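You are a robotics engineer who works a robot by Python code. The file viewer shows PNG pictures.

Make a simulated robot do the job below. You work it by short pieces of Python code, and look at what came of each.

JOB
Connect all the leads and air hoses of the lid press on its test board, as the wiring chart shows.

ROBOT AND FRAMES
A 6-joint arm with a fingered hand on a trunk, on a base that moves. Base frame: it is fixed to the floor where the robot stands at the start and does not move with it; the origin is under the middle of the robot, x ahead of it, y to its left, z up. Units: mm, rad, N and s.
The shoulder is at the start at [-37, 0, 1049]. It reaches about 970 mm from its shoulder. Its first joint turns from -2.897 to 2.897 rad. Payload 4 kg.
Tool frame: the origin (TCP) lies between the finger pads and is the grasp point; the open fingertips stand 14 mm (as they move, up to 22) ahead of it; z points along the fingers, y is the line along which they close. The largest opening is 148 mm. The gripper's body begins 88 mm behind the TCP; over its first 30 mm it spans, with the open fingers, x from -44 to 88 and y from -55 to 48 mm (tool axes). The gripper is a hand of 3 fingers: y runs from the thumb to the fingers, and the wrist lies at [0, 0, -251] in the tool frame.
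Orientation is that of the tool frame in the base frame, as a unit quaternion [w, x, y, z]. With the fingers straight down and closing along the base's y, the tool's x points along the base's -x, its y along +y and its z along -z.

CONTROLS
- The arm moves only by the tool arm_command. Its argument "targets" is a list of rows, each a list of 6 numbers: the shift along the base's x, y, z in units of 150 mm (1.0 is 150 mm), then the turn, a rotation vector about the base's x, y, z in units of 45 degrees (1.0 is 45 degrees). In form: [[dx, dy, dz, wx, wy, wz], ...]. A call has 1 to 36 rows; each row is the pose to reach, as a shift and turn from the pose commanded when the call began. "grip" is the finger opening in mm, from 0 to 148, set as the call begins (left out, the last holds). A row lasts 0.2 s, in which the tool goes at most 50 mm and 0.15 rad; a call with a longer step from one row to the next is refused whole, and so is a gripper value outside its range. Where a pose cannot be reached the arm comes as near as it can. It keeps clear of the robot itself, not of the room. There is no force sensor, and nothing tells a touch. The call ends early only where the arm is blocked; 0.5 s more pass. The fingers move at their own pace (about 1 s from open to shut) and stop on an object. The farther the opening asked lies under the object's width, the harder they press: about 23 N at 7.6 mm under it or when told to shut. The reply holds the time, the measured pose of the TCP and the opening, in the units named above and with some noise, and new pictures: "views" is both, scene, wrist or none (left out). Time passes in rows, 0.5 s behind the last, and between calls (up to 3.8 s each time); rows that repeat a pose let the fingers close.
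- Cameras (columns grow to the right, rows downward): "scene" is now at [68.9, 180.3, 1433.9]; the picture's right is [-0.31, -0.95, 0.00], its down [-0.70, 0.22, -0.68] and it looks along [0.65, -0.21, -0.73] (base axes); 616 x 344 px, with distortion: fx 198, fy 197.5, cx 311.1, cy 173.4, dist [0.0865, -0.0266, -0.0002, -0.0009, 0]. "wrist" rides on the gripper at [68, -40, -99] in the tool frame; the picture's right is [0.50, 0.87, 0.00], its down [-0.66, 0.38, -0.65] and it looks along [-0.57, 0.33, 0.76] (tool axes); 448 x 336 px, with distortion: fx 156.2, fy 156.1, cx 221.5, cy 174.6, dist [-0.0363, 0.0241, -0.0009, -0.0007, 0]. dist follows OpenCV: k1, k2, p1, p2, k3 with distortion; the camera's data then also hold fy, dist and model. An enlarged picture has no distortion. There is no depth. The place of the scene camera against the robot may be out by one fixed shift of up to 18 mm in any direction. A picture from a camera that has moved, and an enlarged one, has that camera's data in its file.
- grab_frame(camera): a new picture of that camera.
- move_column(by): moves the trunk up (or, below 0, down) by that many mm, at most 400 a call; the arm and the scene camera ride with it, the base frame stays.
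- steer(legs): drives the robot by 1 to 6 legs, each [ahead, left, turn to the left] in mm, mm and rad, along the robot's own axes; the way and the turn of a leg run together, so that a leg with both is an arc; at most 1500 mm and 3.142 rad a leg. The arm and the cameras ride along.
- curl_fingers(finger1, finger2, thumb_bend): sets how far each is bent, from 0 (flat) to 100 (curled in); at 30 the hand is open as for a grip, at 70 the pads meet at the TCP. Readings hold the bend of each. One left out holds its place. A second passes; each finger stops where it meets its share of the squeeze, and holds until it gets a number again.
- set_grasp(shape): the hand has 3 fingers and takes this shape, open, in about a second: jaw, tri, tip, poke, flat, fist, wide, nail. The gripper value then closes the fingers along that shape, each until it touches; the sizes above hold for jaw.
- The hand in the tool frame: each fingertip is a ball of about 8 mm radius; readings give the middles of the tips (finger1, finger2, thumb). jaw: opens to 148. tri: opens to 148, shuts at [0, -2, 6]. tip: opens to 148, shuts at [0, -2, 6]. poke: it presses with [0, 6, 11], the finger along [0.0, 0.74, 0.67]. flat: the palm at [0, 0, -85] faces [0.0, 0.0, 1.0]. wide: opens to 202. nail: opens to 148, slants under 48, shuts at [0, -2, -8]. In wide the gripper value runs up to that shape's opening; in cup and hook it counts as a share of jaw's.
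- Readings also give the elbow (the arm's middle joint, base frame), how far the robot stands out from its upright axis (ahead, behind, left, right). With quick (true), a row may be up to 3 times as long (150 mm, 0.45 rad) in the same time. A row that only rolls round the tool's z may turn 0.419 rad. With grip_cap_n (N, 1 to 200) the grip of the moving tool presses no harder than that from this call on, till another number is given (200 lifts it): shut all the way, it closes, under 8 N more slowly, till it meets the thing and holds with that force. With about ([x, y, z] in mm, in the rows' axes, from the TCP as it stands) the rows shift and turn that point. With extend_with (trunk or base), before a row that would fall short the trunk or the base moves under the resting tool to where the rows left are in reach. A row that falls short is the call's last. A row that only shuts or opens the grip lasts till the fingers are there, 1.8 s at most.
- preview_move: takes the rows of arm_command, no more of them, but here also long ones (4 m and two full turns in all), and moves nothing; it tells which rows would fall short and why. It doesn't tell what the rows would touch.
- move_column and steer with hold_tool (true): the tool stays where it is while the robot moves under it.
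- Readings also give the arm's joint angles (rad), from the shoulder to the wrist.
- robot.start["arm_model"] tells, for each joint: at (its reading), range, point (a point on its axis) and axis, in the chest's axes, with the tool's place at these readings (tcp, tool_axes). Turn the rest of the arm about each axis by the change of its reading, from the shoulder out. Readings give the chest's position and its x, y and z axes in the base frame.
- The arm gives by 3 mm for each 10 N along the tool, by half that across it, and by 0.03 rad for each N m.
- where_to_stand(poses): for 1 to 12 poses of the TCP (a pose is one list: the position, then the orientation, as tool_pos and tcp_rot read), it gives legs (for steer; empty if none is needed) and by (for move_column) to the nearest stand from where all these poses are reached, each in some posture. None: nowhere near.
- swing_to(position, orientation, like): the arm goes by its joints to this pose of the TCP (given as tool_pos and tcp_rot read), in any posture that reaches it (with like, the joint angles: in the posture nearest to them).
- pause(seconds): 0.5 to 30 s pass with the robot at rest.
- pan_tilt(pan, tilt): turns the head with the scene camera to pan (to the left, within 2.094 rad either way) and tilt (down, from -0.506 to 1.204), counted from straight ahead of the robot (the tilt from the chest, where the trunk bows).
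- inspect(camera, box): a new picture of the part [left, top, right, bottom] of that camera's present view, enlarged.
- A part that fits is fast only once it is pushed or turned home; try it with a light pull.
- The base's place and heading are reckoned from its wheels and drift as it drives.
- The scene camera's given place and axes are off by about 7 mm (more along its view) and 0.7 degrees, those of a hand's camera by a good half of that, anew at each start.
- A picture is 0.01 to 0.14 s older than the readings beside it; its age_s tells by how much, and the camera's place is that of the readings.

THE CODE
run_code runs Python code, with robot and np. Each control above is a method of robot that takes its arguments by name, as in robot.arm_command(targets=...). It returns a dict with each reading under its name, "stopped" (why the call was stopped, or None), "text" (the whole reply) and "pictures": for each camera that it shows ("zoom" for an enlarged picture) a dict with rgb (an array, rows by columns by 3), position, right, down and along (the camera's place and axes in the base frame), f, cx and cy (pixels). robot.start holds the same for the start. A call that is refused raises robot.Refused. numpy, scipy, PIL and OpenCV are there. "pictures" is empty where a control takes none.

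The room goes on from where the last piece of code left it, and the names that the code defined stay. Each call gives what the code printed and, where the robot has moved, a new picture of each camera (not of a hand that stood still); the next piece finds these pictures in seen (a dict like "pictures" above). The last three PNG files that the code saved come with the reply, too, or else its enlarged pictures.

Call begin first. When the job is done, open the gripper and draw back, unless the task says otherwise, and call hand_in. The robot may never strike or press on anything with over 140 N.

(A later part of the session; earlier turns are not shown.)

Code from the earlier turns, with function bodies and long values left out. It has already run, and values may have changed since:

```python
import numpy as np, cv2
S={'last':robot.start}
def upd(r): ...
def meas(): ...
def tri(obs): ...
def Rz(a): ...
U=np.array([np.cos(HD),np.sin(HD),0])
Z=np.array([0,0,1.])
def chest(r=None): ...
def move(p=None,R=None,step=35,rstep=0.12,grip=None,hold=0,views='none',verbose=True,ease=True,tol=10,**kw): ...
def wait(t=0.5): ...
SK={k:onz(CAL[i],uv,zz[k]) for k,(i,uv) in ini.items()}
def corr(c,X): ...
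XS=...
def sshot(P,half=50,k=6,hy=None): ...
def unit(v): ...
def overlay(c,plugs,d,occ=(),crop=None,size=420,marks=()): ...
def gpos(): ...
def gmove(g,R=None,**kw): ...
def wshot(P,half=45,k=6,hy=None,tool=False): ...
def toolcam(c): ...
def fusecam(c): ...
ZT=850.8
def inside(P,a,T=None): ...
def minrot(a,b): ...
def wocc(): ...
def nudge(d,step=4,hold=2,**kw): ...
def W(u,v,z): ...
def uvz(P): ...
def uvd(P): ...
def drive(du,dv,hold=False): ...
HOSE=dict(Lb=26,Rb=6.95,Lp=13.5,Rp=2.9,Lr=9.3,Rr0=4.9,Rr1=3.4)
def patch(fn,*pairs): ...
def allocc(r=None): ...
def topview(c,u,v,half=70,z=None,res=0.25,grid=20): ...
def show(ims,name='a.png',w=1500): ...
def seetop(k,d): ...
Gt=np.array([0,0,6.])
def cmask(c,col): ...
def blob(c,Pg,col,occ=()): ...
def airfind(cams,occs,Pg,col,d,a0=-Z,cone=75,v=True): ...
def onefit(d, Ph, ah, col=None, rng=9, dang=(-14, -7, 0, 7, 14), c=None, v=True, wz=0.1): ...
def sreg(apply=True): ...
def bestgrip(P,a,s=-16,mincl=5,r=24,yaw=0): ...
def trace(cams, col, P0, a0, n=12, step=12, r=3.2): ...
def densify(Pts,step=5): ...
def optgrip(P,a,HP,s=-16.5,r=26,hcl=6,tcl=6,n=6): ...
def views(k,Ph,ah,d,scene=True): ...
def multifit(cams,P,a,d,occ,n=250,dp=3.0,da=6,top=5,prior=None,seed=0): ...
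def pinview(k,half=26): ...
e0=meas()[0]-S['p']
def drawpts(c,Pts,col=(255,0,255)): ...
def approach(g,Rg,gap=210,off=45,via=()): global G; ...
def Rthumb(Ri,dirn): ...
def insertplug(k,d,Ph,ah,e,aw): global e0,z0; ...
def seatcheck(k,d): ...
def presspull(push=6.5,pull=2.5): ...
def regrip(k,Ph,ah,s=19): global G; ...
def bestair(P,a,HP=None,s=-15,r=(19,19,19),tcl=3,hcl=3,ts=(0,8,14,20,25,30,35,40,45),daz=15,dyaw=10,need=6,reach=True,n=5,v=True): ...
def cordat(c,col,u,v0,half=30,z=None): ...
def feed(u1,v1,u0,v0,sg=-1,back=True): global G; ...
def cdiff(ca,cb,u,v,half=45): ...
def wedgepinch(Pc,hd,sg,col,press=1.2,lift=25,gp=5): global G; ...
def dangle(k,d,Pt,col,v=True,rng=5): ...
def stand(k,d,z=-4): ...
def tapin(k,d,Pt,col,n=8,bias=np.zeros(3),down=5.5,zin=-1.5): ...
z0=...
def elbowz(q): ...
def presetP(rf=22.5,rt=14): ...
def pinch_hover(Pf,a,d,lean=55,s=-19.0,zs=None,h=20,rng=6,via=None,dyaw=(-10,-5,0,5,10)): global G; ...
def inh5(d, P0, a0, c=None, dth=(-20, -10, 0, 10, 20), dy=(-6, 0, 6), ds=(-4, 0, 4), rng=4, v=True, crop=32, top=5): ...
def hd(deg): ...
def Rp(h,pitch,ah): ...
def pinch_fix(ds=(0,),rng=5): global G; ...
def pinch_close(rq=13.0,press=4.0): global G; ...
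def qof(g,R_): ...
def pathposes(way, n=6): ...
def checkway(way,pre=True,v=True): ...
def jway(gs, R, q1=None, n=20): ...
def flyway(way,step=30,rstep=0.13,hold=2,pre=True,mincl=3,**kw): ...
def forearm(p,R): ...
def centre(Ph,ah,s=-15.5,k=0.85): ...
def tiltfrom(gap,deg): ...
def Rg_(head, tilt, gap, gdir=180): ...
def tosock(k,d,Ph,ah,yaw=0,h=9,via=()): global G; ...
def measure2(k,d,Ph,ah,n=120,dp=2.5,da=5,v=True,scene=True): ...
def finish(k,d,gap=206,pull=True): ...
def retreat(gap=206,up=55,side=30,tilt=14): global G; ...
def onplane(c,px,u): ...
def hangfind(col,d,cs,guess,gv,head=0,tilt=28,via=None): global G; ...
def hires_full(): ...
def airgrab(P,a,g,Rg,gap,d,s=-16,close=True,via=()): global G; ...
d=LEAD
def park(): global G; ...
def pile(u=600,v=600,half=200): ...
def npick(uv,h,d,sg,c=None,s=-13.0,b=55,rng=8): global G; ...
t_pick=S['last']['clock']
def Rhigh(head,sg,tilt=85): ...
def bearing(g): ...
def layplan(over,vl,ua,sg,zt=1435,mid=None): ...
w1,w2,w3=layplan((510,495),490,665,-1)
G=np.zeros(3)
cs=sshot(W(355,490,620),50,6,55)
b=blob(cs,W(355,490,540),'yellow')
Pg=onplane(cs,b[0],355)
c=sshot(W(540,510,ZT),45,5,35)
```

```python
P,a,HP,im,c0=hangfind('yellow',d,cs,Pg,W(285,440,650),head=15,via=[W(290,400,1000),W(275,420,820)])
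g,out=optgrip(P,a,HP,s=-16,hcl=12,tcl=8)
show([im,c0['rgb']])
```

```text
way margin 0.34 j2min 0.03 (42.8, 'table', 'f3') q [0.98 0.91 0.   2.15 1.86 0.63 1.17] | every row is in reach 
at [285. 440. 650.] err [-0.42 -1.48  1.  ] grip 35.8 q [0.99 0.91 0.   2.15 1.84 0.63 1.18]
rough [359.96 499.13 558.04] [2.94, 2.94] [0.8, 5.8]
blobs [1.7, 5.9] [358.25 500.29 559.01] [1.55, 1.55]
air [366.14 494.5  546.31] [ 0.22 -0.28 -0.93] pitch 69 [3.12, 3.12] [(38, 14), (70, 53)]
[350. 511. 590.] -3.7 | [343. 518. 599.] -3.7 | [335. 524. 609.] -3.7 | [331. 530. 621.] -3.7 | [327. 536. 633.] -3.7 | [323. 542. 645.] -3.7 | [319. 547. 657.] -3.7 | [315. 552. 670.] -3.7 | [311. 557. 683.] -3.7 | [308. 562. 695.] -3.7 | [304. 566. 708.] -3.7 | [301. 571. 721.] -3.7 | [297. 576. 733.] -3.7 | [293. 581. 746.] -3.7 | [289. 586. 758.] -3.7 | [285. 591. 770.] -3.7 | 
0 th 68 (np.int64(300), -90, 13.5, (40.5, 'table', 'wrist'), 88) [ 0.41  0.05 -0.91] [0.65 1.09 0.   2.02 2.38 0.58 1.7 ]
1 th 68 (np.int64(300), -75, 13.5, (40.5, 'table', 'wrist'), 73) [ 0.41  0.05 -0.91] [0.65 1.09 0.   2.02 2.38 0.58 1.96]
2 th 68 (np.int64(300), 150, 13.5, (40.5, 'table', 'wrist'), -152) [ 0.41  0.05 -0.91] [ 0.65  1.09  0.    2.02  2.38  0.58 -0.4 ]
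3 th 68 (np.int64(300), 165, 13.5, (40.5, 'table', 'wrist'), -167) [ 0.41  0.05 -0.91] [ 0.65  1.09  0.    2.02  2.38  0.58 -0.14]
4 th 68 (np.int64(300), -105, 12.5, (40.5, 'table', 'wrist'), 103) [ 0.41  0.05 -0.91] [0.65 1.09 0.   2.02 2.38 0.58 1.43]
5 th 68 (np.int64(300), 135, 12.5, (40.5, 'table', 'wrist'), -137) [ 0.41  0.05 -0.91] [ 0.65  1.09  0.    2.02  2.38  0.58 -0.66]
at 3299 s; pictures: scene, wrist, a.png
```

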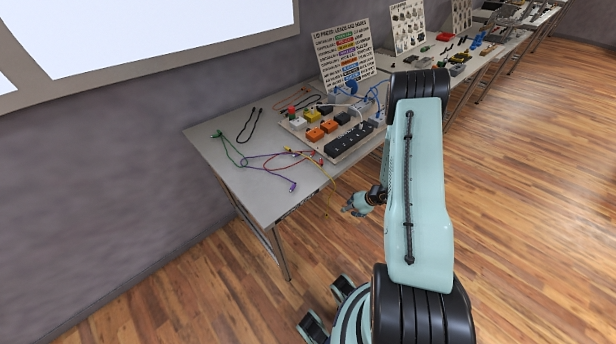

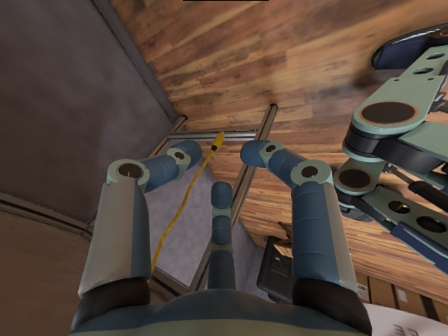

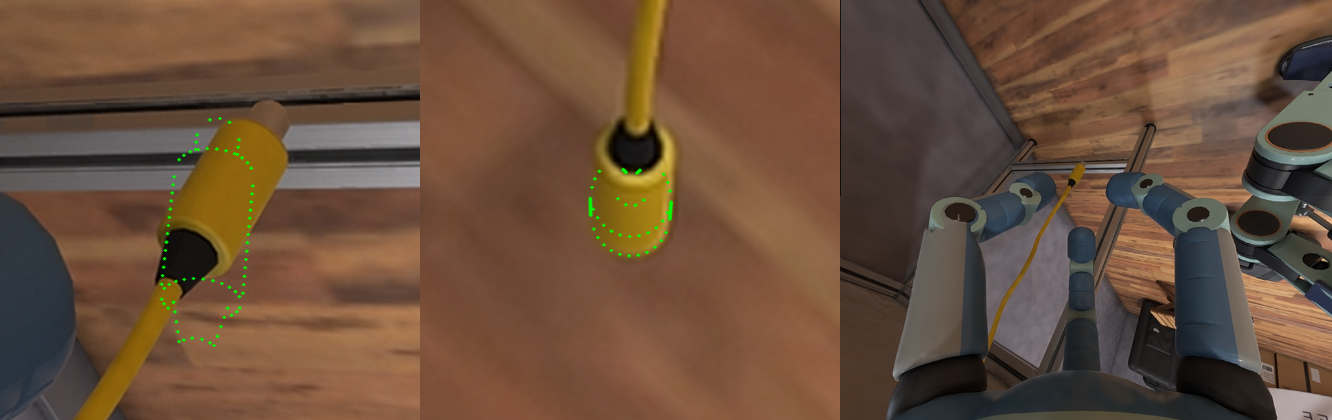

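```python
def hsvat(c,px,r=2):
    h=cv2.cvtColor(cv2.GaussianBlur(c['rgb'],(0,0),1.0),cv2.COLOR_RGB2HSV).astype(int); x,y=int(px[0]),int(px[1]); return np.median(h[y-r:y+r+1,x-r:x+r+1].reshape(-1,3),0)*[2,1,1]
sc=c0['rgb'].shape[0]/420
for p in [(1079-840,172),(1060-840,203),(1020-840,275),(1100-840,120),(1200-840,60),(1120-840,150)]: print(hsvat(c0,(p[0]*sc,p[1]*sc),1))
patch(cmask,("'yellow':(H>40)&(H<62)&(S_>170)&(V_>50)","'yellow':(H>33)&(H<62)&(S_>175)&(V_>40)"))
def hangfit(col,d,cs,guess,c0):
    o1=wocc(); B=[blob(c0,guess,col,o1),blob(cs,guess,col)]; M,e=tri([(c0,B[0][0]),(cs,B[1][0])]); print('rough',uvz(M),e,[round(float(b[1]),1) for b in B])
    c1=fusecam(wshot(M,45,6,42)); P,a,im=airfind([c1,cs],[o1,()],M,col,d,cone=32)
    HP=trace([c0,cs],col,P-36*a,-a,n=16,step=14,r=3.2 if d is HOSE else 2.3)
    return P,a,HP,im
P,a,HP,im=hangfit('yellow',d,cs,Pg,c0)
g,out=optgrip(P,a,HP,s=-16,hcl=12,tcl=8)
show([im])
```

```text
[ 40. 232. 133.]
[ 40. 216. 130.]
[ 36. 165. 111.]
[ 26. 125. 135.]
[ 26. 114. 159.]
[ 26. 114. 131.]
rough [361.68 496.72 547.65] [1.25, 1.25] [6.7, 7.0]
blobs [7.0, 7.1] [361.73 496.51 546.87] [1.03, 1.03]
air [361.66 495.15 539.39] [-0.02 -0.02 -1.  ] pitch 89 [0.01, 0.01] [(76, 65), (64, 43)]
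[362. 495. 589.] 4.4 | [362. 495. 603.] 4.0 | [362. 495. 617.] 3.9 | [362. 494. 631.] 3.9 | [361. 494. 645.] 3.7 | [360. 495. 659.] 3.5 | [357. 495. 673.] 3.5 | [357. 496. 687.] 4.0 | [358. 496. 701.] 3.9 | [358. 496. 715.] 3.9 | [356. 496. 729.] 3.7 | [352. 497. 742.] 4.3 | [349. 497. 756.] -3.7 | [345. 500. 769.] -3.7 | [341. 501. 782.] -3.7 | [336. 505. 795.] -3.7 | 
0 th 60 (np.int64(0), -120, 14.5, (55.2, 'legL', 'f2'), -147) [ 0.49 -0.02 -0.87] [0.65 1.14 0.   2.06 2.55 0.73 0.97]
1 th 60 (np.int64(320), -165, 14.5, (35.9, 'table', 'wrist'), -150) [ 0.37  0.31 -0.88] [0.76 1.15 0.   1.82 1.62 0.62 1.11]
2 th 60 (np.int64(340), -150, 14.1, (56.6, 'table', 'wrist'), -142) [ 0.46  0.15 -0.88] [0.73 1.14 0.   1.96 2.11 0.65 0.87]
3 th 60 (np.int64(340), -135, 14.0, (56.6, 'table', 'wrist'), -157) [ 0.46  0.15 -0.88] [0.73 1.14 0.   1.96 2.11 0.65 1.13]
4 th 60 (np.int64(320), -150, 13.1, (35.9, 'table', 'wrist'), -165) [ 0.37  0.31 -0.88] [0.76 1.15 0.   1.82 1.62 0.62 1.37]
5 th 60 (np.int64(320), -30, 13.1, (35.9, 'table', 'wrist'), 75) [ 0.37  0.31 -0.88] [ 0.76  1.15  0.    1.82  1.62  0.62 -2.82]
at 3299 s; pictures: a.png
```

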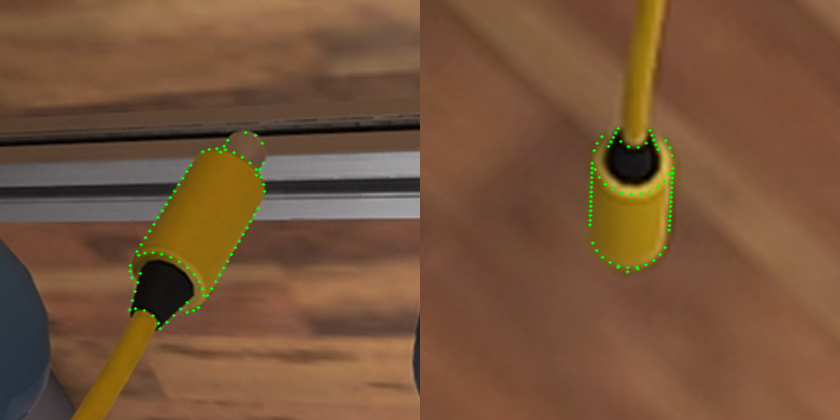

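```python
Ph,ah,ims,ok=airgrab(P,a,g,out[1][-1],210,d,s=-16.5)
show(ims)
```

```text
way margin 0.43 j2min 0.93 (72.0, 'table', 'wrist') q [0.84 1.22 0.   1.77 1.57 0.63 1.08] | every row is in reach 
one [ 5.8  5.3 21. ] [0.44 0.25 0.86] th 60 at tips: s -17.4 [-1.9  1. ] [(74, 62)] sc 7.4
closed [[9.8, 6.7, 5.0], [-10.7, 6.3, 4.2], [-0.8, -11.8, 3.7]] [11.9 12.4 11.8]
one [ 2.3  3.6 21.1] [0.3  0.12 0.95] th 71 at tips: s -15.9 [-2.6  1.8] [(33, 23)] sc 3.8
inside [4.85 8.43 4.03]
at 3306 s; pictures: scene, wrist, a.png
```

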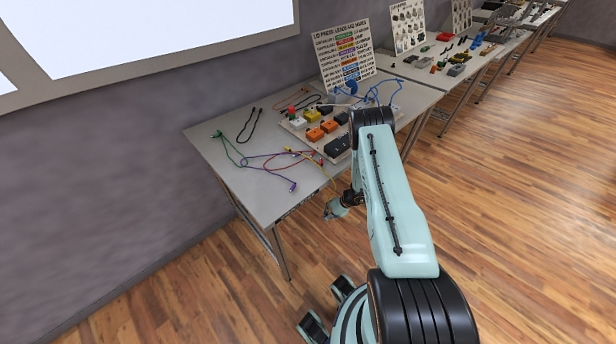

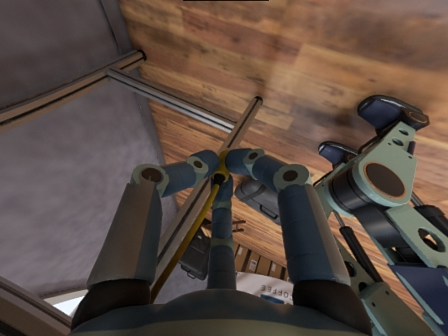

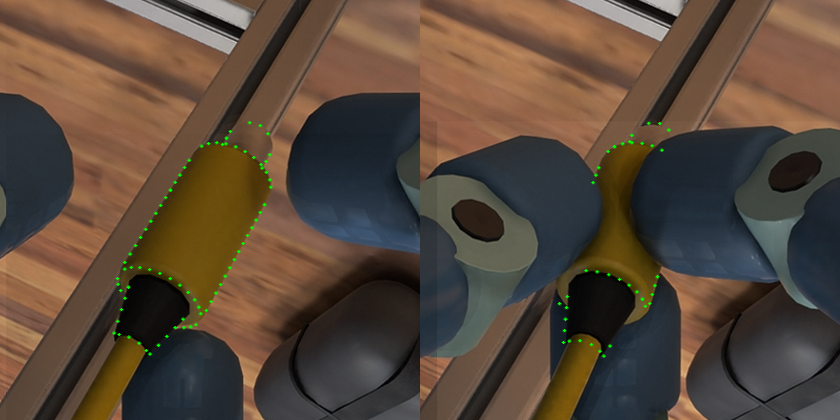

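```python
def liftout(over,gap=210,zt=1415):
    global G
    G=Gt.copy(); R_=S['R']; u_,v_,z_=uvz(gpos()); g1=W(over[0],over[1],zt)
    flyway([(W(min(u_,325),v_-10,z_+30),R_),(W(300,v_-15,z_+160),R_)],step=30,hold=0,verbose=False)
    b0=bearing(W(310,v_-10,0)); z=S['R'][:,2]; Rm_=minrot(z,unit(-Z+0.3*hd(b0)))@S['R']
    flyway(jway([W(295,v_-15,880),W(340,v_-5,1050)],Rm_),step=34,hold=0,verbose=False)
    flyway(jway([np.r_[((gpos()+g1)/2)[:2],1240],g1],Rg_(bearing(g1)+22,70,gap)),step=30,hold=2)
liftout((600,510))
c=corr(robot.inspect(camera='scene',box=[215,90,375,210])['pictures']['zoom'],XS)
show([c['rgb']]); print(S['last']['fingertips'])
```

```text
way margin 0.42 j2min 0.73 (40.9, 'table', 'body') q [0.94 0.73 0.   2.15 1.32 0.67 1.26] | every row is in reach 
way margin 0.19 j2min -0.16 (17.3, 'table', 'f3') q [ 0.66 -0.16  0.    2.08  0.15  0.79  2.81] | every row is in reach 
way margin 0.26 j2min -0.19 (175.4, 'ctrl', 'f3') q [0.67 0.03 0.   1.24 1.04 0.84 0.05] | every row is in reach 
at [ 600.  510. 1415.] err [ 1.17 -0.14 -0.55] grip 13.7 q [0.67 0.03 0.   1.25 1.04 0.84 0.04]
[[10.1, 5.5, 3.9], [-10.7, 6.3, 4.2], [-0.8, -11.8, 3.7]]
at 3318 s; pictures: scene, wrist, a.png
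```

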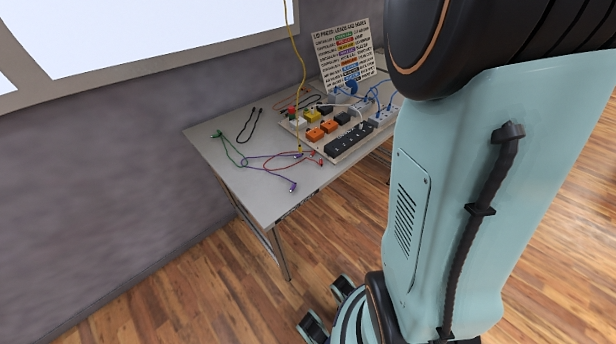

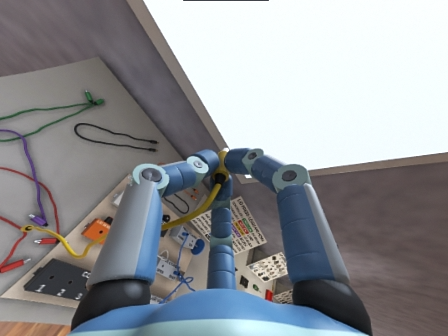

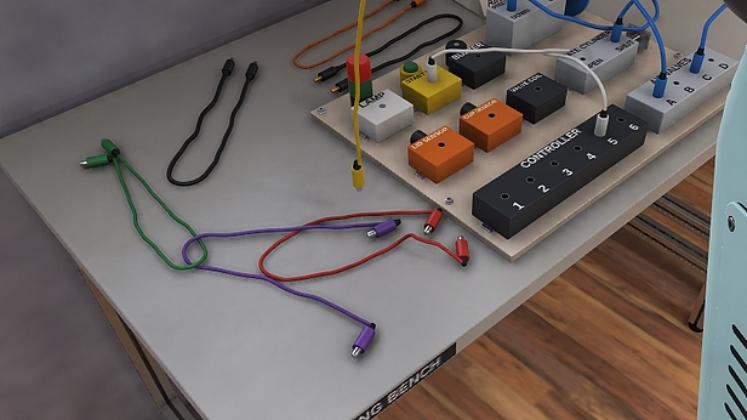

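```python
def tofront(k,vl=480,gap=210,uo=345):
    global G
    G=Gt.copy(); v_=uvz(SK[k])[1]; way=[]
    def wp(u,v,z,dh,t): g=W(u,v,z); return (g,Rg_(bearing(g)+dh,t,gap))
    def dhfor(u,v): rad=np.linalg.norm((W(u,v,0)-chest()[0])[:2])-30; return float(np.interp(rad,[430,470,560,640],[62,55,35,20]))
    way=[wp(470,vl,1432,(dhfor(470,vl)+dhfor(uo,vl))/2,78),wp(uo,vl,1432,dhfor(uo,vl),80),wp(uo-5,v_,1420,dhfor(uo-5,v_),72),wp(uo-5,v_,1250,dhfor(uo-5,v_)*0.7,42),wp(uo,v_,1080,20,15),(W(400,v_,985),Rg_(0,0,gap))]
    flyway(way,step=28,hold=2)
k='c3'; tofront(k); sreg()
a0=unit(np.array([0.15,0.08,0.98])); Ph,ah,im0=onefit(d,Gt+16*a0,a0,rng=5,wz=0.3)
Ph,ah,e,aw,im=tosock(k,d,Ph,ah)
show([im0,im])
```

```text
way margin 0.14 j2min -0.04 (77.4, 'ctrl', 'f1') q [0.83 0.51 0.   1.32 0.14 1.2  0.17] | every row is in reach 
at [400.   316.26 985.  ] err [ 3.09  0.17 -0.3 ] grip 13.6 q [0.83 0.51 0.   1.31 0.14 1.2  0.17]
sreg 8 [ 0.11 -0.16] rot 0.1 res [0.4 0.2 0.4 0.2 0.5 1.1 0.3 0.3]
one [-1.5  2.  23.5] [ 0.08 -0.    1.  ] th 85 at tips: s -17.5 [-3.   2.1] [(34, 32)] sc 4.8
seat clearance [(8.7, 'ctrl', 'f1'), (44.9, 'board', 'f1'), (45.4, 'Pc5', 'f2')]
TIP [ 3.37  5.47 12.5 ] axis [-0.03 -0.03 -1.  ] [(36, 26), (22, 16)] sc [7.7, 7.1, 7.0, 4.8] alt tips [[3.7, 4.8, 12.1], [3.6, 4.8, 12.1]] s -16.4
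at 3341 s; pictures: scene, wrist, a.png
```

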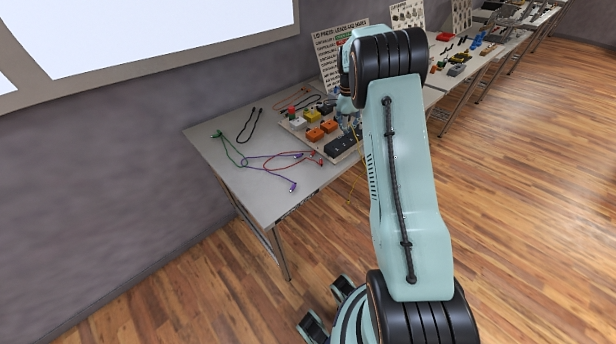

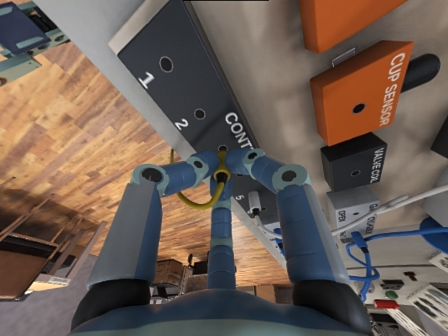

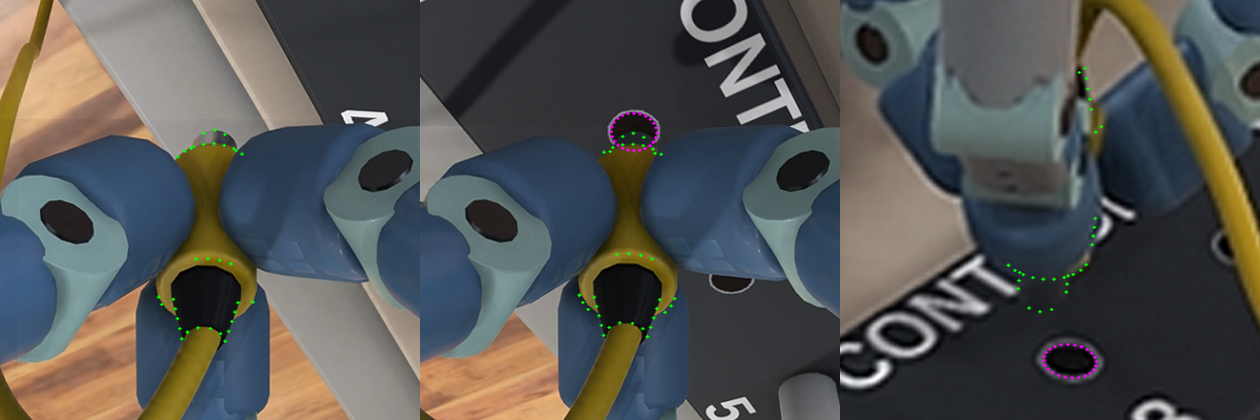

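```python
G=Ph+d['Lp']*ah
gmove(gpos()-e*[0.7,0.7,0.3],Rz(np.radians(-45))@minrot(aw,-Z)@S['R'],step=6,rstep=0.12,hold=3,verbose=False)
Ph,ah,e,aw,im=measure2(k,d,Ph,ah,n=70)
show([im])
```

```text
TIP [0.19 0.04 8.54] axis [-0.   -0.01 -1.  ] [(34, 25), (40, 23)] sc [8.6, 8.5, 8.4, 8.3] alt tips [[0.1, -0.1, 8.4], [0.2, -0.4, 8.4]] s -16.4
at 3344 s; pictures: scene, wrist, a.png
```

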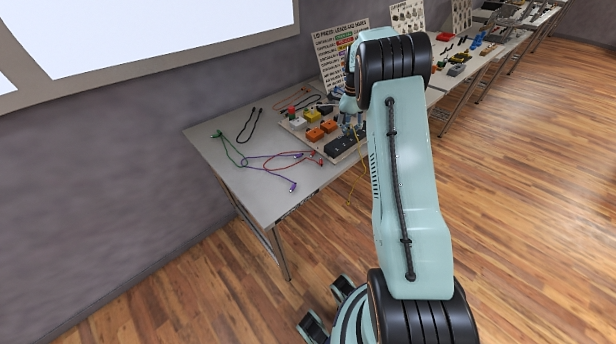

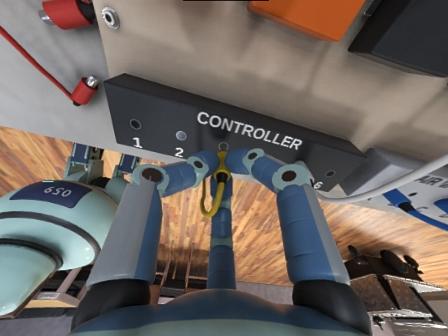

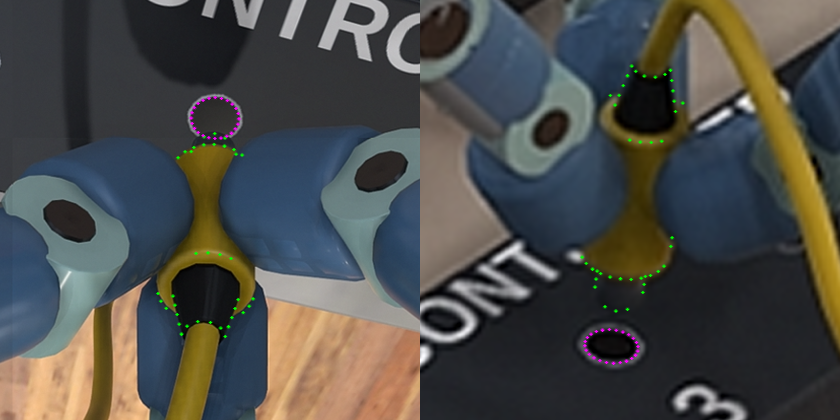

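```python
Ph,ah,im=insertplug(k,d,Ph,ah,e,aw)
def pushin(n,step=2.0,maxgive=9):
    out=[]
    for i in range(n):
        r=nudge([0,0,-step],hold=1); gv=meas()[0]-S['p']-e0; out.append('%.1f/%.1f'%(z0-meas()[0][2],gv[2]))
        if gv[2]>maxgive or np.hypot(*gv[:2])>4: break
    print('depth/give',' '.join(out),'side',uvd(gv)[:2].round(1),r['fingertips'])
pushin(12,step=2.0,maxgive=7.5)
show([im,pinview(k)])
```

```text
wide ['c3', 'c2', 'c1', 'c6', 'B'] [0.51 3.78 1.14] max res 0.57
   reg [] ['c2', 'c1', array([ 0.4, -0.5,  0.5])] | TIP [0.   0.58 2.42] axis [ 0.01  0.   -1.  ] [(36, 23), (42, 23)] vs hand [-0.09  0.05 -0.02] give [ 0.77 -0.04 -0.78]
depth/give -1.1/0.7 0.9/0.7 2.7/0.9 3.7/1.9 4.6/3.0 4.9/4.7 6.4/5.2 7.3/6.3 10.0/5.6 11.5/6.1 11.8/7.8 side [ 0.1 -0.7] [[9.8, 6.0, 4.3], [-10.7, 6.3, 4.2], [0.6, -9.8, 4.0]]
at 3363 s; pictures: scene, wrist, a.png
```

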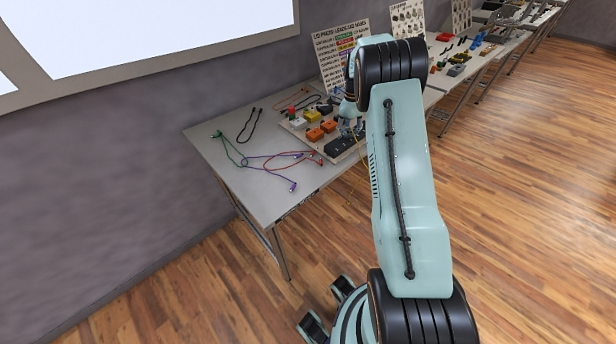

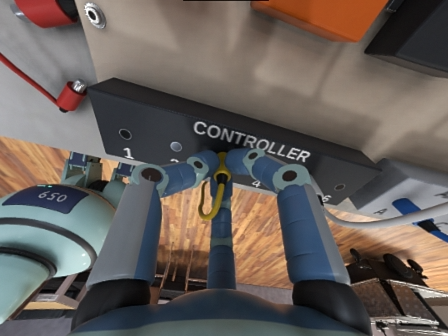

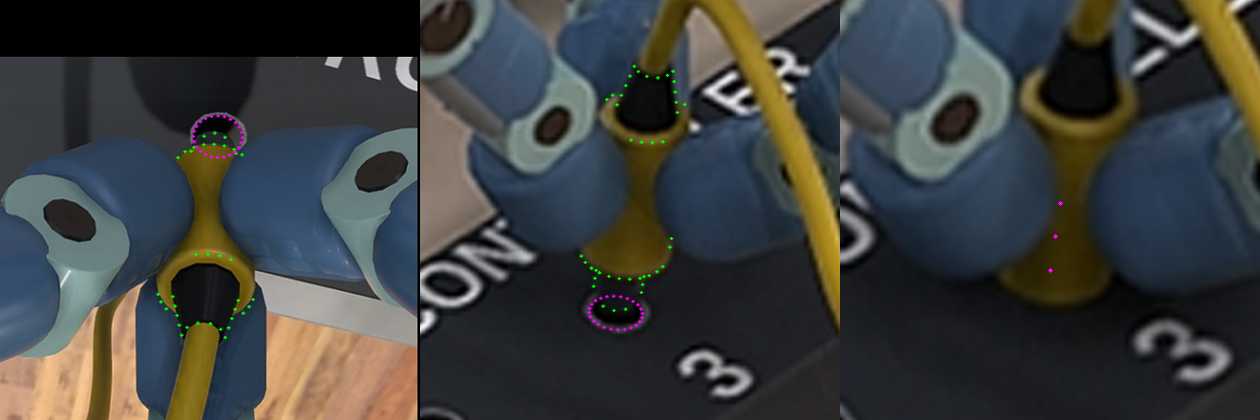

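```python
r=nudge([0,0,-1.5],hold=2); print('depth %.1f'%(z0-meas()[0][2]),(meas()[0]-S['p']-e0).round(1))
im=finish(k,d,gap=210)
G=Gt.copy(); flyway(jway([W(380,200,1060),W(300,170,1040)],Rg_(-50,18,210,120)),step=35,hold=2,verbose=False)
cs=sshot(W(355,350,600),50,6,55)
b=blob(cs,W(355,340,520),'yellow'); Pg=onplane(cs,b[0],355); print(b,uvz(Pg))
show([im,cs['rgb']])
```

```text
depth 12.0 [-0.3 -0.8  9.1]
relaxed 0.9 pulled 1.0 pressed 0.3 [[9.7, 5.9, 4.3], [-11.8, 6.1, 4.2], [0.1, -10.8, 3.9]]
way margin 0.92 j2min 0.49 (14.3, 'Pc3', 'f3') q [0.8  0.49 0.   1.28 0.17 1.01 0.98] | 
seat c3 shoulder over top 0.3 [(74, 51)] ['c2', 'c1', 'cup', array([ 0.5, -0.9, -0. ])]
way margin 0.88 j2min 0.46 (69.8, 'Pc3', 'f3') q [1.16 0.46 0.   1.34 0.29 0.98 1.71] | every row is in reach 
(array([308.38, 380.88]), np.float64(7.011669062399266)) [355.   333.15 499.92]
at 3380 s; pictures: scene, wrist, a.png
```

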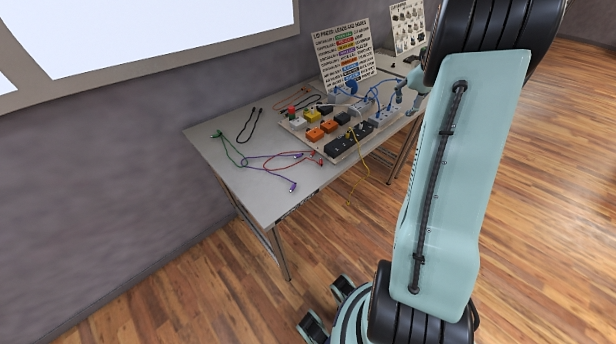

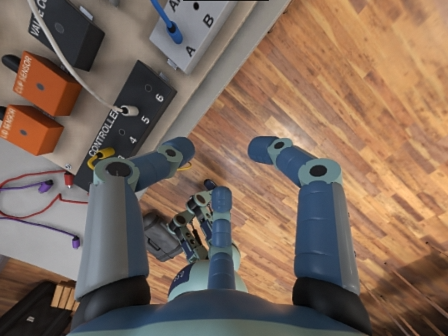

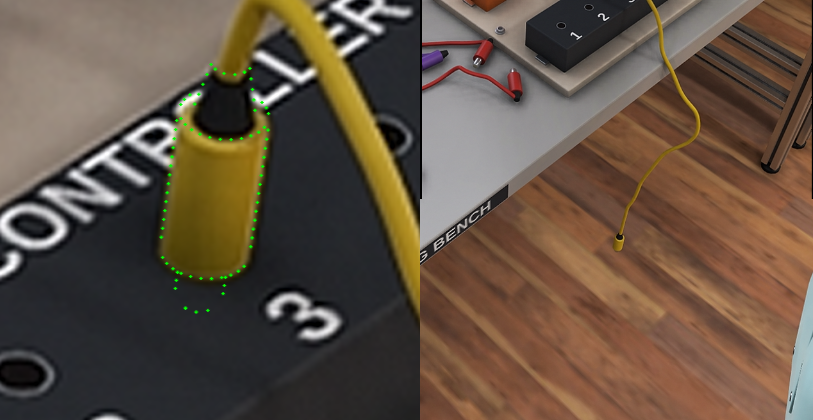

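```python
def hangfind(col,d,cs,guess,gv,head=0,tilt=28,via=None):
    global G
    G=Gt.copy(); move(grip=37,hold=1,verbose=False,grip_cap_n=200); Rv=Rg_(head,tilt,206,0); gu=uvz(gv)
    flyway(jway((via or [W(min(gu[0],270),gu[1]-30,960),W(min(gu[0],270)-15,gu[1]-25,790)])+[gv],Rv),step=35,hold=3,verbose=False)
    c0=fusecam(hires_full()); return hangfit(col,d,cs,guess,c0)+(c0,)
P,a,HP,im,c0=hangfind('yellow',d,cs,Pg,W(280,265,600),head=20)
g,out=optgrip(P,a,HP,s=-16.5,hcl=12,tcl=8)
show([im,c0['rgb']])
```

```text
way margin 0.86 j2min 0.42 (55.5, 'table', 'f3') q [1.16 1.2  0.   1.47 1.14 0.73 1.76] | every row is in reach 
rough [358.26 328.03 491.52] [0.52, 0.52] [6.9, 7.1]
blobs [7.1, 7.2] [358.13 327.97 491.23] [0.3, 0.3]
air [357.61 327.09 483.63] [-0.01 -0.01 -1.  ] pitch 89 [0.64, 0.64] [(77, 63), (67, 47)]
[358. 328. 534.] 4.1 | [358. 329. 548.] 3.6 | [357. 330. 562.] 4.1 | [356. 330. 575.] 3.4 | [355. 330. 589.] 3.9 | [353. 328. 603.] 3.8 | [350. 327. 617.] 3.7 | [348. 326. 631.] 3.9 | [348. 326. 645.] 3.9 | [346. 325. 658.] 3.7 | [343. 323. 672.] 4.2 | [339. 319. 685.] 4.3 | [336. 317. 698.] -3.7 | [332. 314. 711.] -3.7 | [325. 313. 723.] -3.7 | [318. 312. 735.] -3.7 | 
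0 th 60 (np.int64(300), -180, 14.6, (38.7, 'apron', 'wrist'), -160) [ 0.24  0.42 -0.87] [0.95 1.55 0.   0.88 0.74 1.   1.7 ]
1 th 60 (np.int64(300), -60, 14.6, (38.7, 'apron', 'wrist'), 80) [ 0.24  0.42 -0.87] [ 0.95  1.55  0.    0.88  0.74  1.   -2.49]
2 th 60 (np.int64(20), -105, 13.5, (91.7, 'table', 'wrist'), -139) [ 0.46 -0.18 -0.87] [0.86 1.33 0.   1.63 2.41 0.54 1.19]
3 th 60 (np.int64(20), -90, 13.5, (91.7, 'table', 'wrist'), -154) [ 0.46 -0.18 -0.87] [0.86 1.33 0.   1.63 2.41 0.54 1.45]
4 th 60 (np.int64(20), 30, 13.5, (91.7, 'table', 'wrist'), 86) [ 0.46 -0.18 -0.87] [ 0.86  1.33  0.    1.63  2.41  0.54 -2.74]
5 th 60 (np.int64(300), -75, 13.3, (38.7, 'apron', 'wrist'), 95) [ 0.24  0.42 -0.87] [ 0.95  1.55  0.    0.88  0.74  1.   -2.75]
at 3385 s; pictures: scene, wrist, a.png
```

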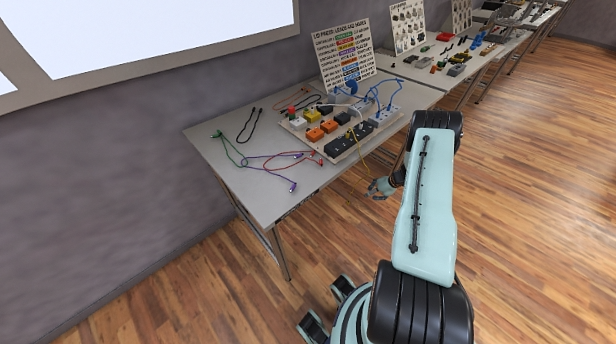

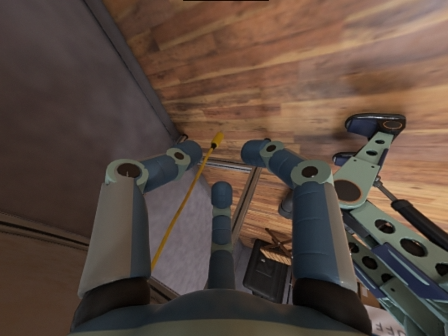

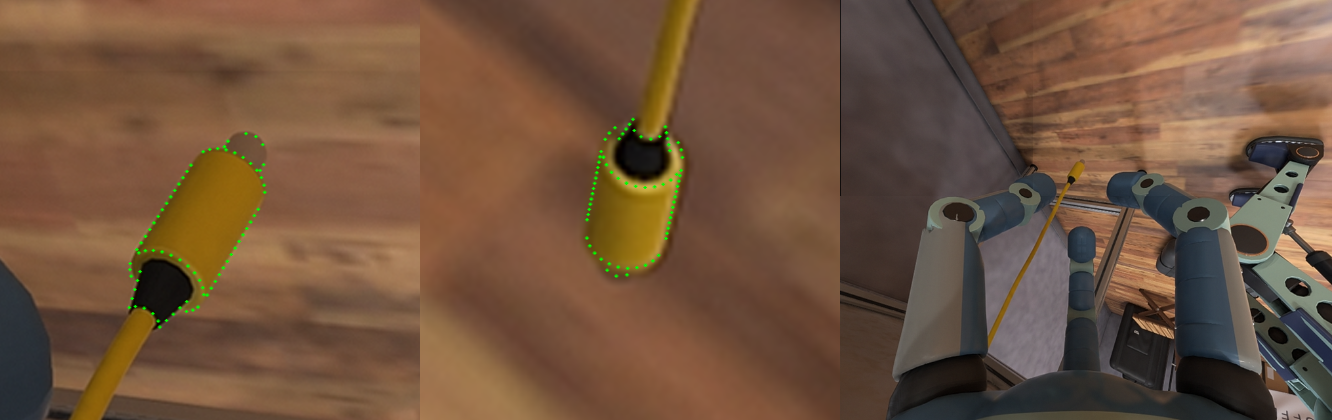

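```python
Ph,ah,ims,ok=airgrab(P,a,g,out[0][-1],205,d,s=-16.5)
show(ims)
```

```text
way margin 0.28 j2min 1.22 (64.8, 'apron', 'wrist') q [1.   1.73 0.   0.56 0.67 1.13 1.78] | every row is in reach 
one [ 5.4  3.9 23.7] [0.49 0.21 0.85] th 58 at tips: s -20.9 [-4.8 -0.4] [(74, 66)] sc 7.5
one [ 6.9  3.5 20.5] [0.49 0.21 0.85] th 58 at tips: s -17.1 [-1.4 -0. ] [(76, 69)] sc 7.6
closed [[4.2, 3.0, 2.4], [-7.4, 4.6, 3.5], [0.3, -9.8, 5.4]] [5.2 8.7 9.8]
one [10.1 -2.  23.5] [ 0.45 -0.02  0.89] th 63 at tips: s -19.6 [ 1.3 -1.7] [(19, 16)] sc 2.4
inside [5.17 2.29 3.75]
at 3394 s; pictures: scene, wrist, a.png
```

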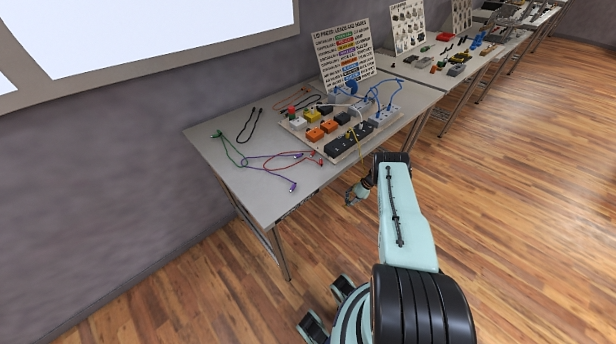

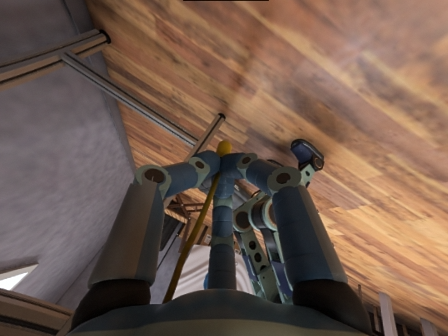

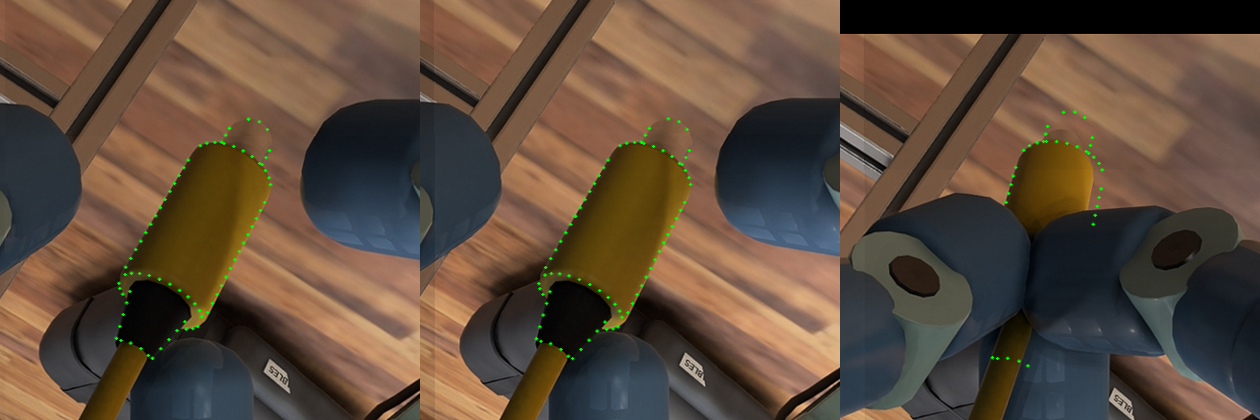

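```python
def regrab(Ph,ah,d,s=-14.5,close=True):
    ims=[]; ok=False
    for i in range(4):
        Ph,ah,im=onefit(d,Ph,ah,rng=8,dang=(-7,0,7)); ims.append(im)
        off=Ph+s*ah-Gt; lat=off-(off@ah)*ah
        if np.linalg.norm(lat)<2.8 and abs(off@ah)<1.5: ok=True; break
        if i<3: Ph=centre(Ph,ah,s)
    if ok and close:
        r=move(grip=5,hold=8,verbose=False,grip_cap_n=200); T=np.array(r['fingertips']); print('closed',r['fingertips'],np.hypot(T[:,0],T[:,1]).round(1))
        a0=unit(ah+[0,0,0.4]); Ph,ah,im=onefit(d,Gt-s*a0,a0,rng=5,wz=0.3); ims.append(im); print('inside',inside(Ph,ah))
    return Ph,ah,ims[-2:],ok
move(grip=37,hold=4,verbose=False); wait(2.0)
Ph,ah,ims,ok=regrab(np.array([6.9,3.5,20.5]),unit(np.array([0.49,0.21,0.85])),d)
show(ims)
```

```text
one [ 9.7 12.3 27.3] [0.68 0.09 0.72] th 46 at tips: s -29.5 [-10.5   9.5] [(50, 28)] sc 3.5
one [10.1  6.9 23.5] [0.46 0.22 0.86] th 59 at tips: s -20.3 [0.7 2.4] [(75, 71)] sc 7.6
one [ 9.1  1.  17.4] [0.44 0.23 0.87] th 60 at tips: s -13.2 [ 3.3 -2.1] [(75, 68)] sc 7.7
one [ 8.2  3.4 18.7] [0.47 0.23 0.86] th 59 at tips: s -14.9 [1.3 0. ] [(74, 67)] sc 7.8
closed [[9.5, 6.5, 3.3], [-9.7, 6.1, 4.3], [-0.9, -11.7, 5.0]] [11.5 11.5 11.7]
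one [ 2.4  1.8 18.1] [0.3  0.1  0.95] th 72 at tips: s -12.8 [-1.5  0.5] [(32, 21)] sc 4.3
inside [5.99 6.75 4.2 ]
at 3408 s; pictures: scene, wrist, a.png
```

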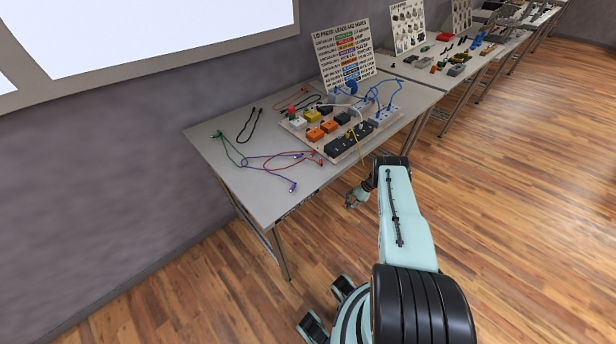

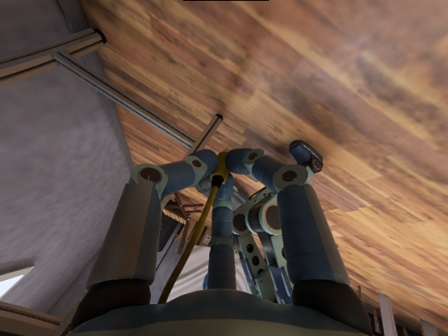

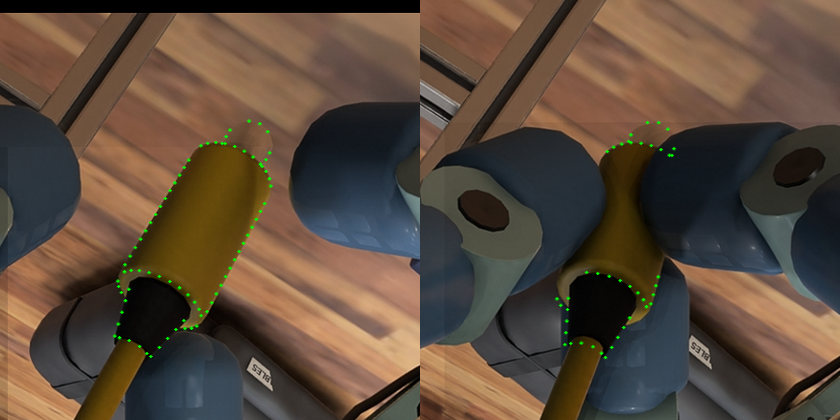

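```python
def liftsecond(k,gapaz,gap=210,zt=1270,ah_=None):
    global G
    G=Gt.copy(); R_=S['R']; u_,v_,z_=uvz(gpos())
    flyway([(W(min(u_,320),v_-10,z_+30),R_),(W(285,v_-15,z_+170),R_)],step=30,hold=0,verbose=False)
    b0=bearing(W(310,v_,0)); Rm_=minrot(S['R'][:,2],unit(-Z+0.3*hd(b0)))@S['R']
    flyway(jway([W(280,v_-15,880),W(310,v_-5,1080)],Rm_),step=34,hold=0,verbose=False)
    g=W(430,v_+20,zt); flyway(jway([g],Rg_(bearing(g),35,gap,gapaz-bearing(g))),step=30,hold=1)
k='lid'
liftsecond(k,140)
a0=unit(np.array([0.15,0.08,0.98])); Ph,ah,im0=onefit(d,Gt+14*a0,a0,rng=5,wz=0.3)
R1=Rg_(0,0,210,140); R1=minrot(R1@ah,-Z)@R1; G=Ph+d['Lp']*ah
print(qof(SK[k]+[0,0,9],R1),qof(SK[k]+[0,0,60],R1))
c=sshot(W(480,330,1000),70,4,70); show([im0,c['rgb']])
```

```text
way margin 0.53 j2min 1.12 (54.4, 'table', 'wrist') q [1.1  1.12 0.   1.39 0.7  1.   1.56] | every row is in reach 
way margin 0.78 j2min 0.09 (23.8, 'table', 'f3') q [0.99 0.09 0.   1.73 0.21 0.93 2.2 ] | every row is in reach 
way margin 0.83 j2min 0.02 (178.2, 'Pc3', 'f3') q [0.84 0.03 0.   1.33 0.21 1.05 0.9 ] | every row is in reach 
at [ 430.   350.6 1270. ] err [-0.29 -0.14 -1.12] grip 13.2 q [0.84 0.04 0.   1.34 0.22 1.05 0.9 ]
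one [ 6.1  0.5 16.2] [0.33 0.08 0.94] th 70 at tips: s -10.9 [ 2.6 -0.4] [(40, 30)] sc 4.5
(array([0.55, 1.15, 0.  , 0.21, 0.05, 1.86, 1.2 ]), 0.1499, -0.07) (array([0.56, 1.08, 0.  , 0.21, 0.05, 1.9 , 1.2 ]), 0.1836, -0.07)
at 3418 s; pictures: scene, wrist, a.png
```

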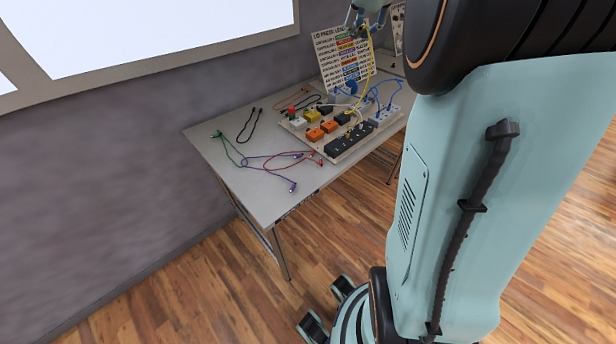

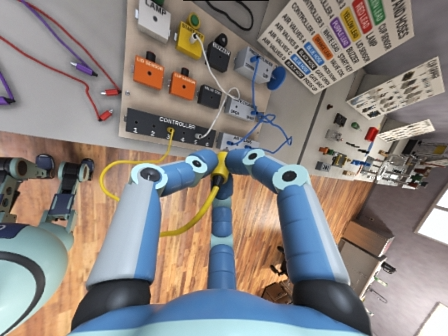

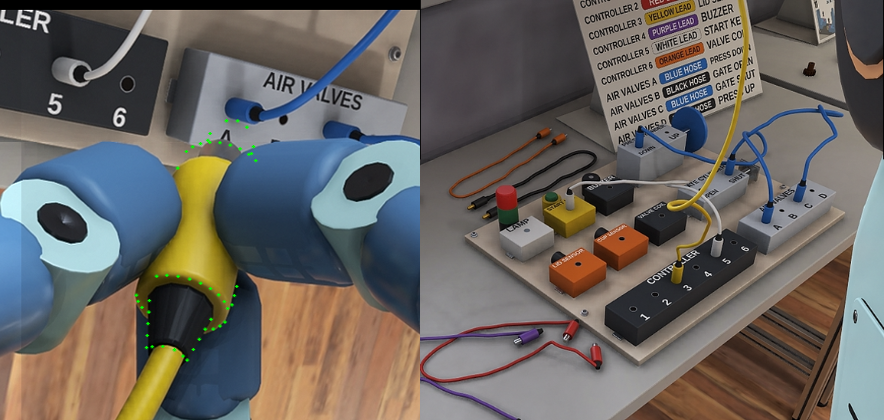

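```python
def infit(d,Ph,ah,n=60,c=None):
    c=c or wshot(Ph-12*ah,42,6,40,tool=True); ct=toolcam(c); occ=allocc(); T=np.array(S['last']['fingertips'])
    def prior(P_,a_):
        D=np.array([np.linalg.norm(np.cross(t-P_,a_)) for t in T]); return list((D-D.mean())*0.25)
    res=multifit([ct],Ph,ah,d,occ,n=n,dp=3.0,da=6,top=4,prior=prior); v_,P_,a_,info=res[0]
    print('in hand',P_.round(1),a_.round(2),'th %.0f'%np.degrees(np.arcsin(a_[2])),'s',((T-P_)@a_).round(1),info,[round(float(x[0]),1) for x in res],T.tolist())
    return P_,a_,overlay(ct,[(P_,a_)],d,occ,crop=34)
gmove(W(470,350,1250),step=20,verbose=False)
drive(0,-200,hold=True); upd(robot.pan_tilt(pan=-0.6,tilt=0.85)); sreg()
a0=unit(np.array([0.17,0.06,0.98])); Ph,ah,im0=infit(d,Gt+12*a0,a0)
R1=Rg_(0,0,210,160); R1=minrot(R1@ah,-Z)@R1; G=Ph+d['Lp']*ah
print(qof(SK[k]+[0,0,9],R1),qof(SK[k]+[0,0,60],R1))
flyway(jway([W(530,375,1120),SK[k]+[0,0,60]],R1),step=25,hold=0)
Ph,ah,e,aw,im=tosock(k,d,Ph,ah)
show([im0,im])
```

```text
None ['robot x, y, heading: [159.1, 509.1, -0.256]']
chest [ -46.78  528.6  1059.1 ] tool [ 450.58  357.41 1264.9 ]
sreg 10 [-0.47 -4.32] rot -1.1 res [0.7 0.5 0.1 0.1 1.  0.5 1.  0.2 0.3 0.7]
in hand [ 2.1  1.  17.4] [0.21 0.09 0.97] th 77 s [-11.7 -13.6 -14.5] [(41, 33)] [5.6, 5.6, 5.6, 4.8] [[9.5, 6.5, 3.3], [-10.1, 6.2, 5.5], [0.9, -12.7, 4.0]]
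(array([0.26, 0.74, 0.  , 0.99, 0.04, 1.46, 1.12]), 0.0, 0.54) (array([0.26, 0.71, 0.  , 0.91, 0.04, 1.58, 1.13]), 0.0, 0.43)
way margin 0.43 j2min -0.20 (71.5, 'lid', 'f1') q [0.26 0.71 0.   0.91 0.04 1.58 1.13] | every row is in reach 
at [564.2  383.7  954.91] err [-1.3  -1.74 -0.47] grip 13.2 q [0.26 0.7  0.   0.91 0.04 1.58 1.13]
seat clearance [(1.5, 'lid', 'f1'), (13.9, 's1', 'f1'), (32.6, 'board', 'f1')]
TIP [-2.49  1.18 10.28] axis [-0.06 -0.   -1.  ] [(39, 26), (46, 27)] sc [8.2, 8.1, 8.0, 6.3] alt tips [[-2.8, 0.9, 10.1], [-2.0, 0.8, 9.9]] s -12.9
at 3431 s; pictures: scene, wrist, a.png
```

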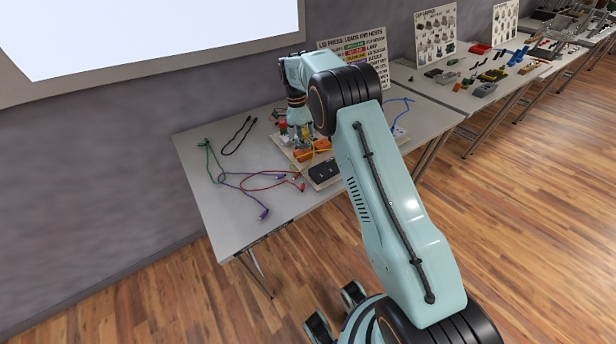

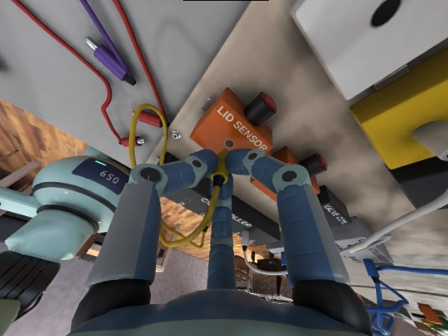

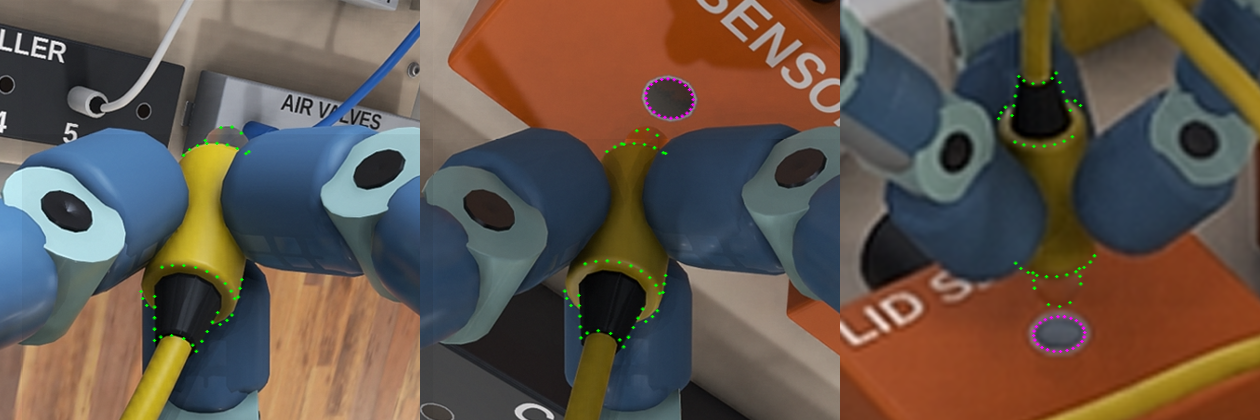

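```python
Ph,ah,im=insertplug(k,d,Ph,ah,e,aw)
pushin(12,step=2.0,maxgive=7.5)
im1=pinview(k)
show([im,im1])
```

```text
wide ['lamp', 'c2'] [-0.72  1.48  1.57] max res 1.26
   reg [] ['cup', 'c1', array([ 0.4, -0.4, -0.2])] | TIP [1.75 0.08 2.31] axis [-0.   -0.01 -1.  ] [(38, 26), (42, 21)] vs hand [ 0.45  0.06 -0.17] give [-0.18  0.64 -1.6 ]
wide ['lamp', 'c2'] [-1.77  1.63  0.92] max res 1.08
   reg [] ['cup', 'lamp', 'c1', array([ 0.4, -0.2, -0.3])] | TIP [-0.71 -0.38  2.71] axis [-0.01 -0.01 -1.  ] [(34, 32), (41, 14)] vs hand [-0.37 -0.39  0.06] give [ 0.24 -0.22 -1.48]
depth/give -1.1/0.4 -1.0/2.3 1.2/2.1 3.0/2.3 3.6/3.7 5.5/3.8 6.3/5.0 6.9/6.4 10.3/5.0 11.6/5.7 11.8/7.5 11.6/9.7 side [-0.6 -0.8] [[9.8, 6.1, 3.3], [-9.9, 5.1, 4.4], [0.9, -12.7, 4.0]]
at 3448 s; pictures: scene, wrist, a.png
```

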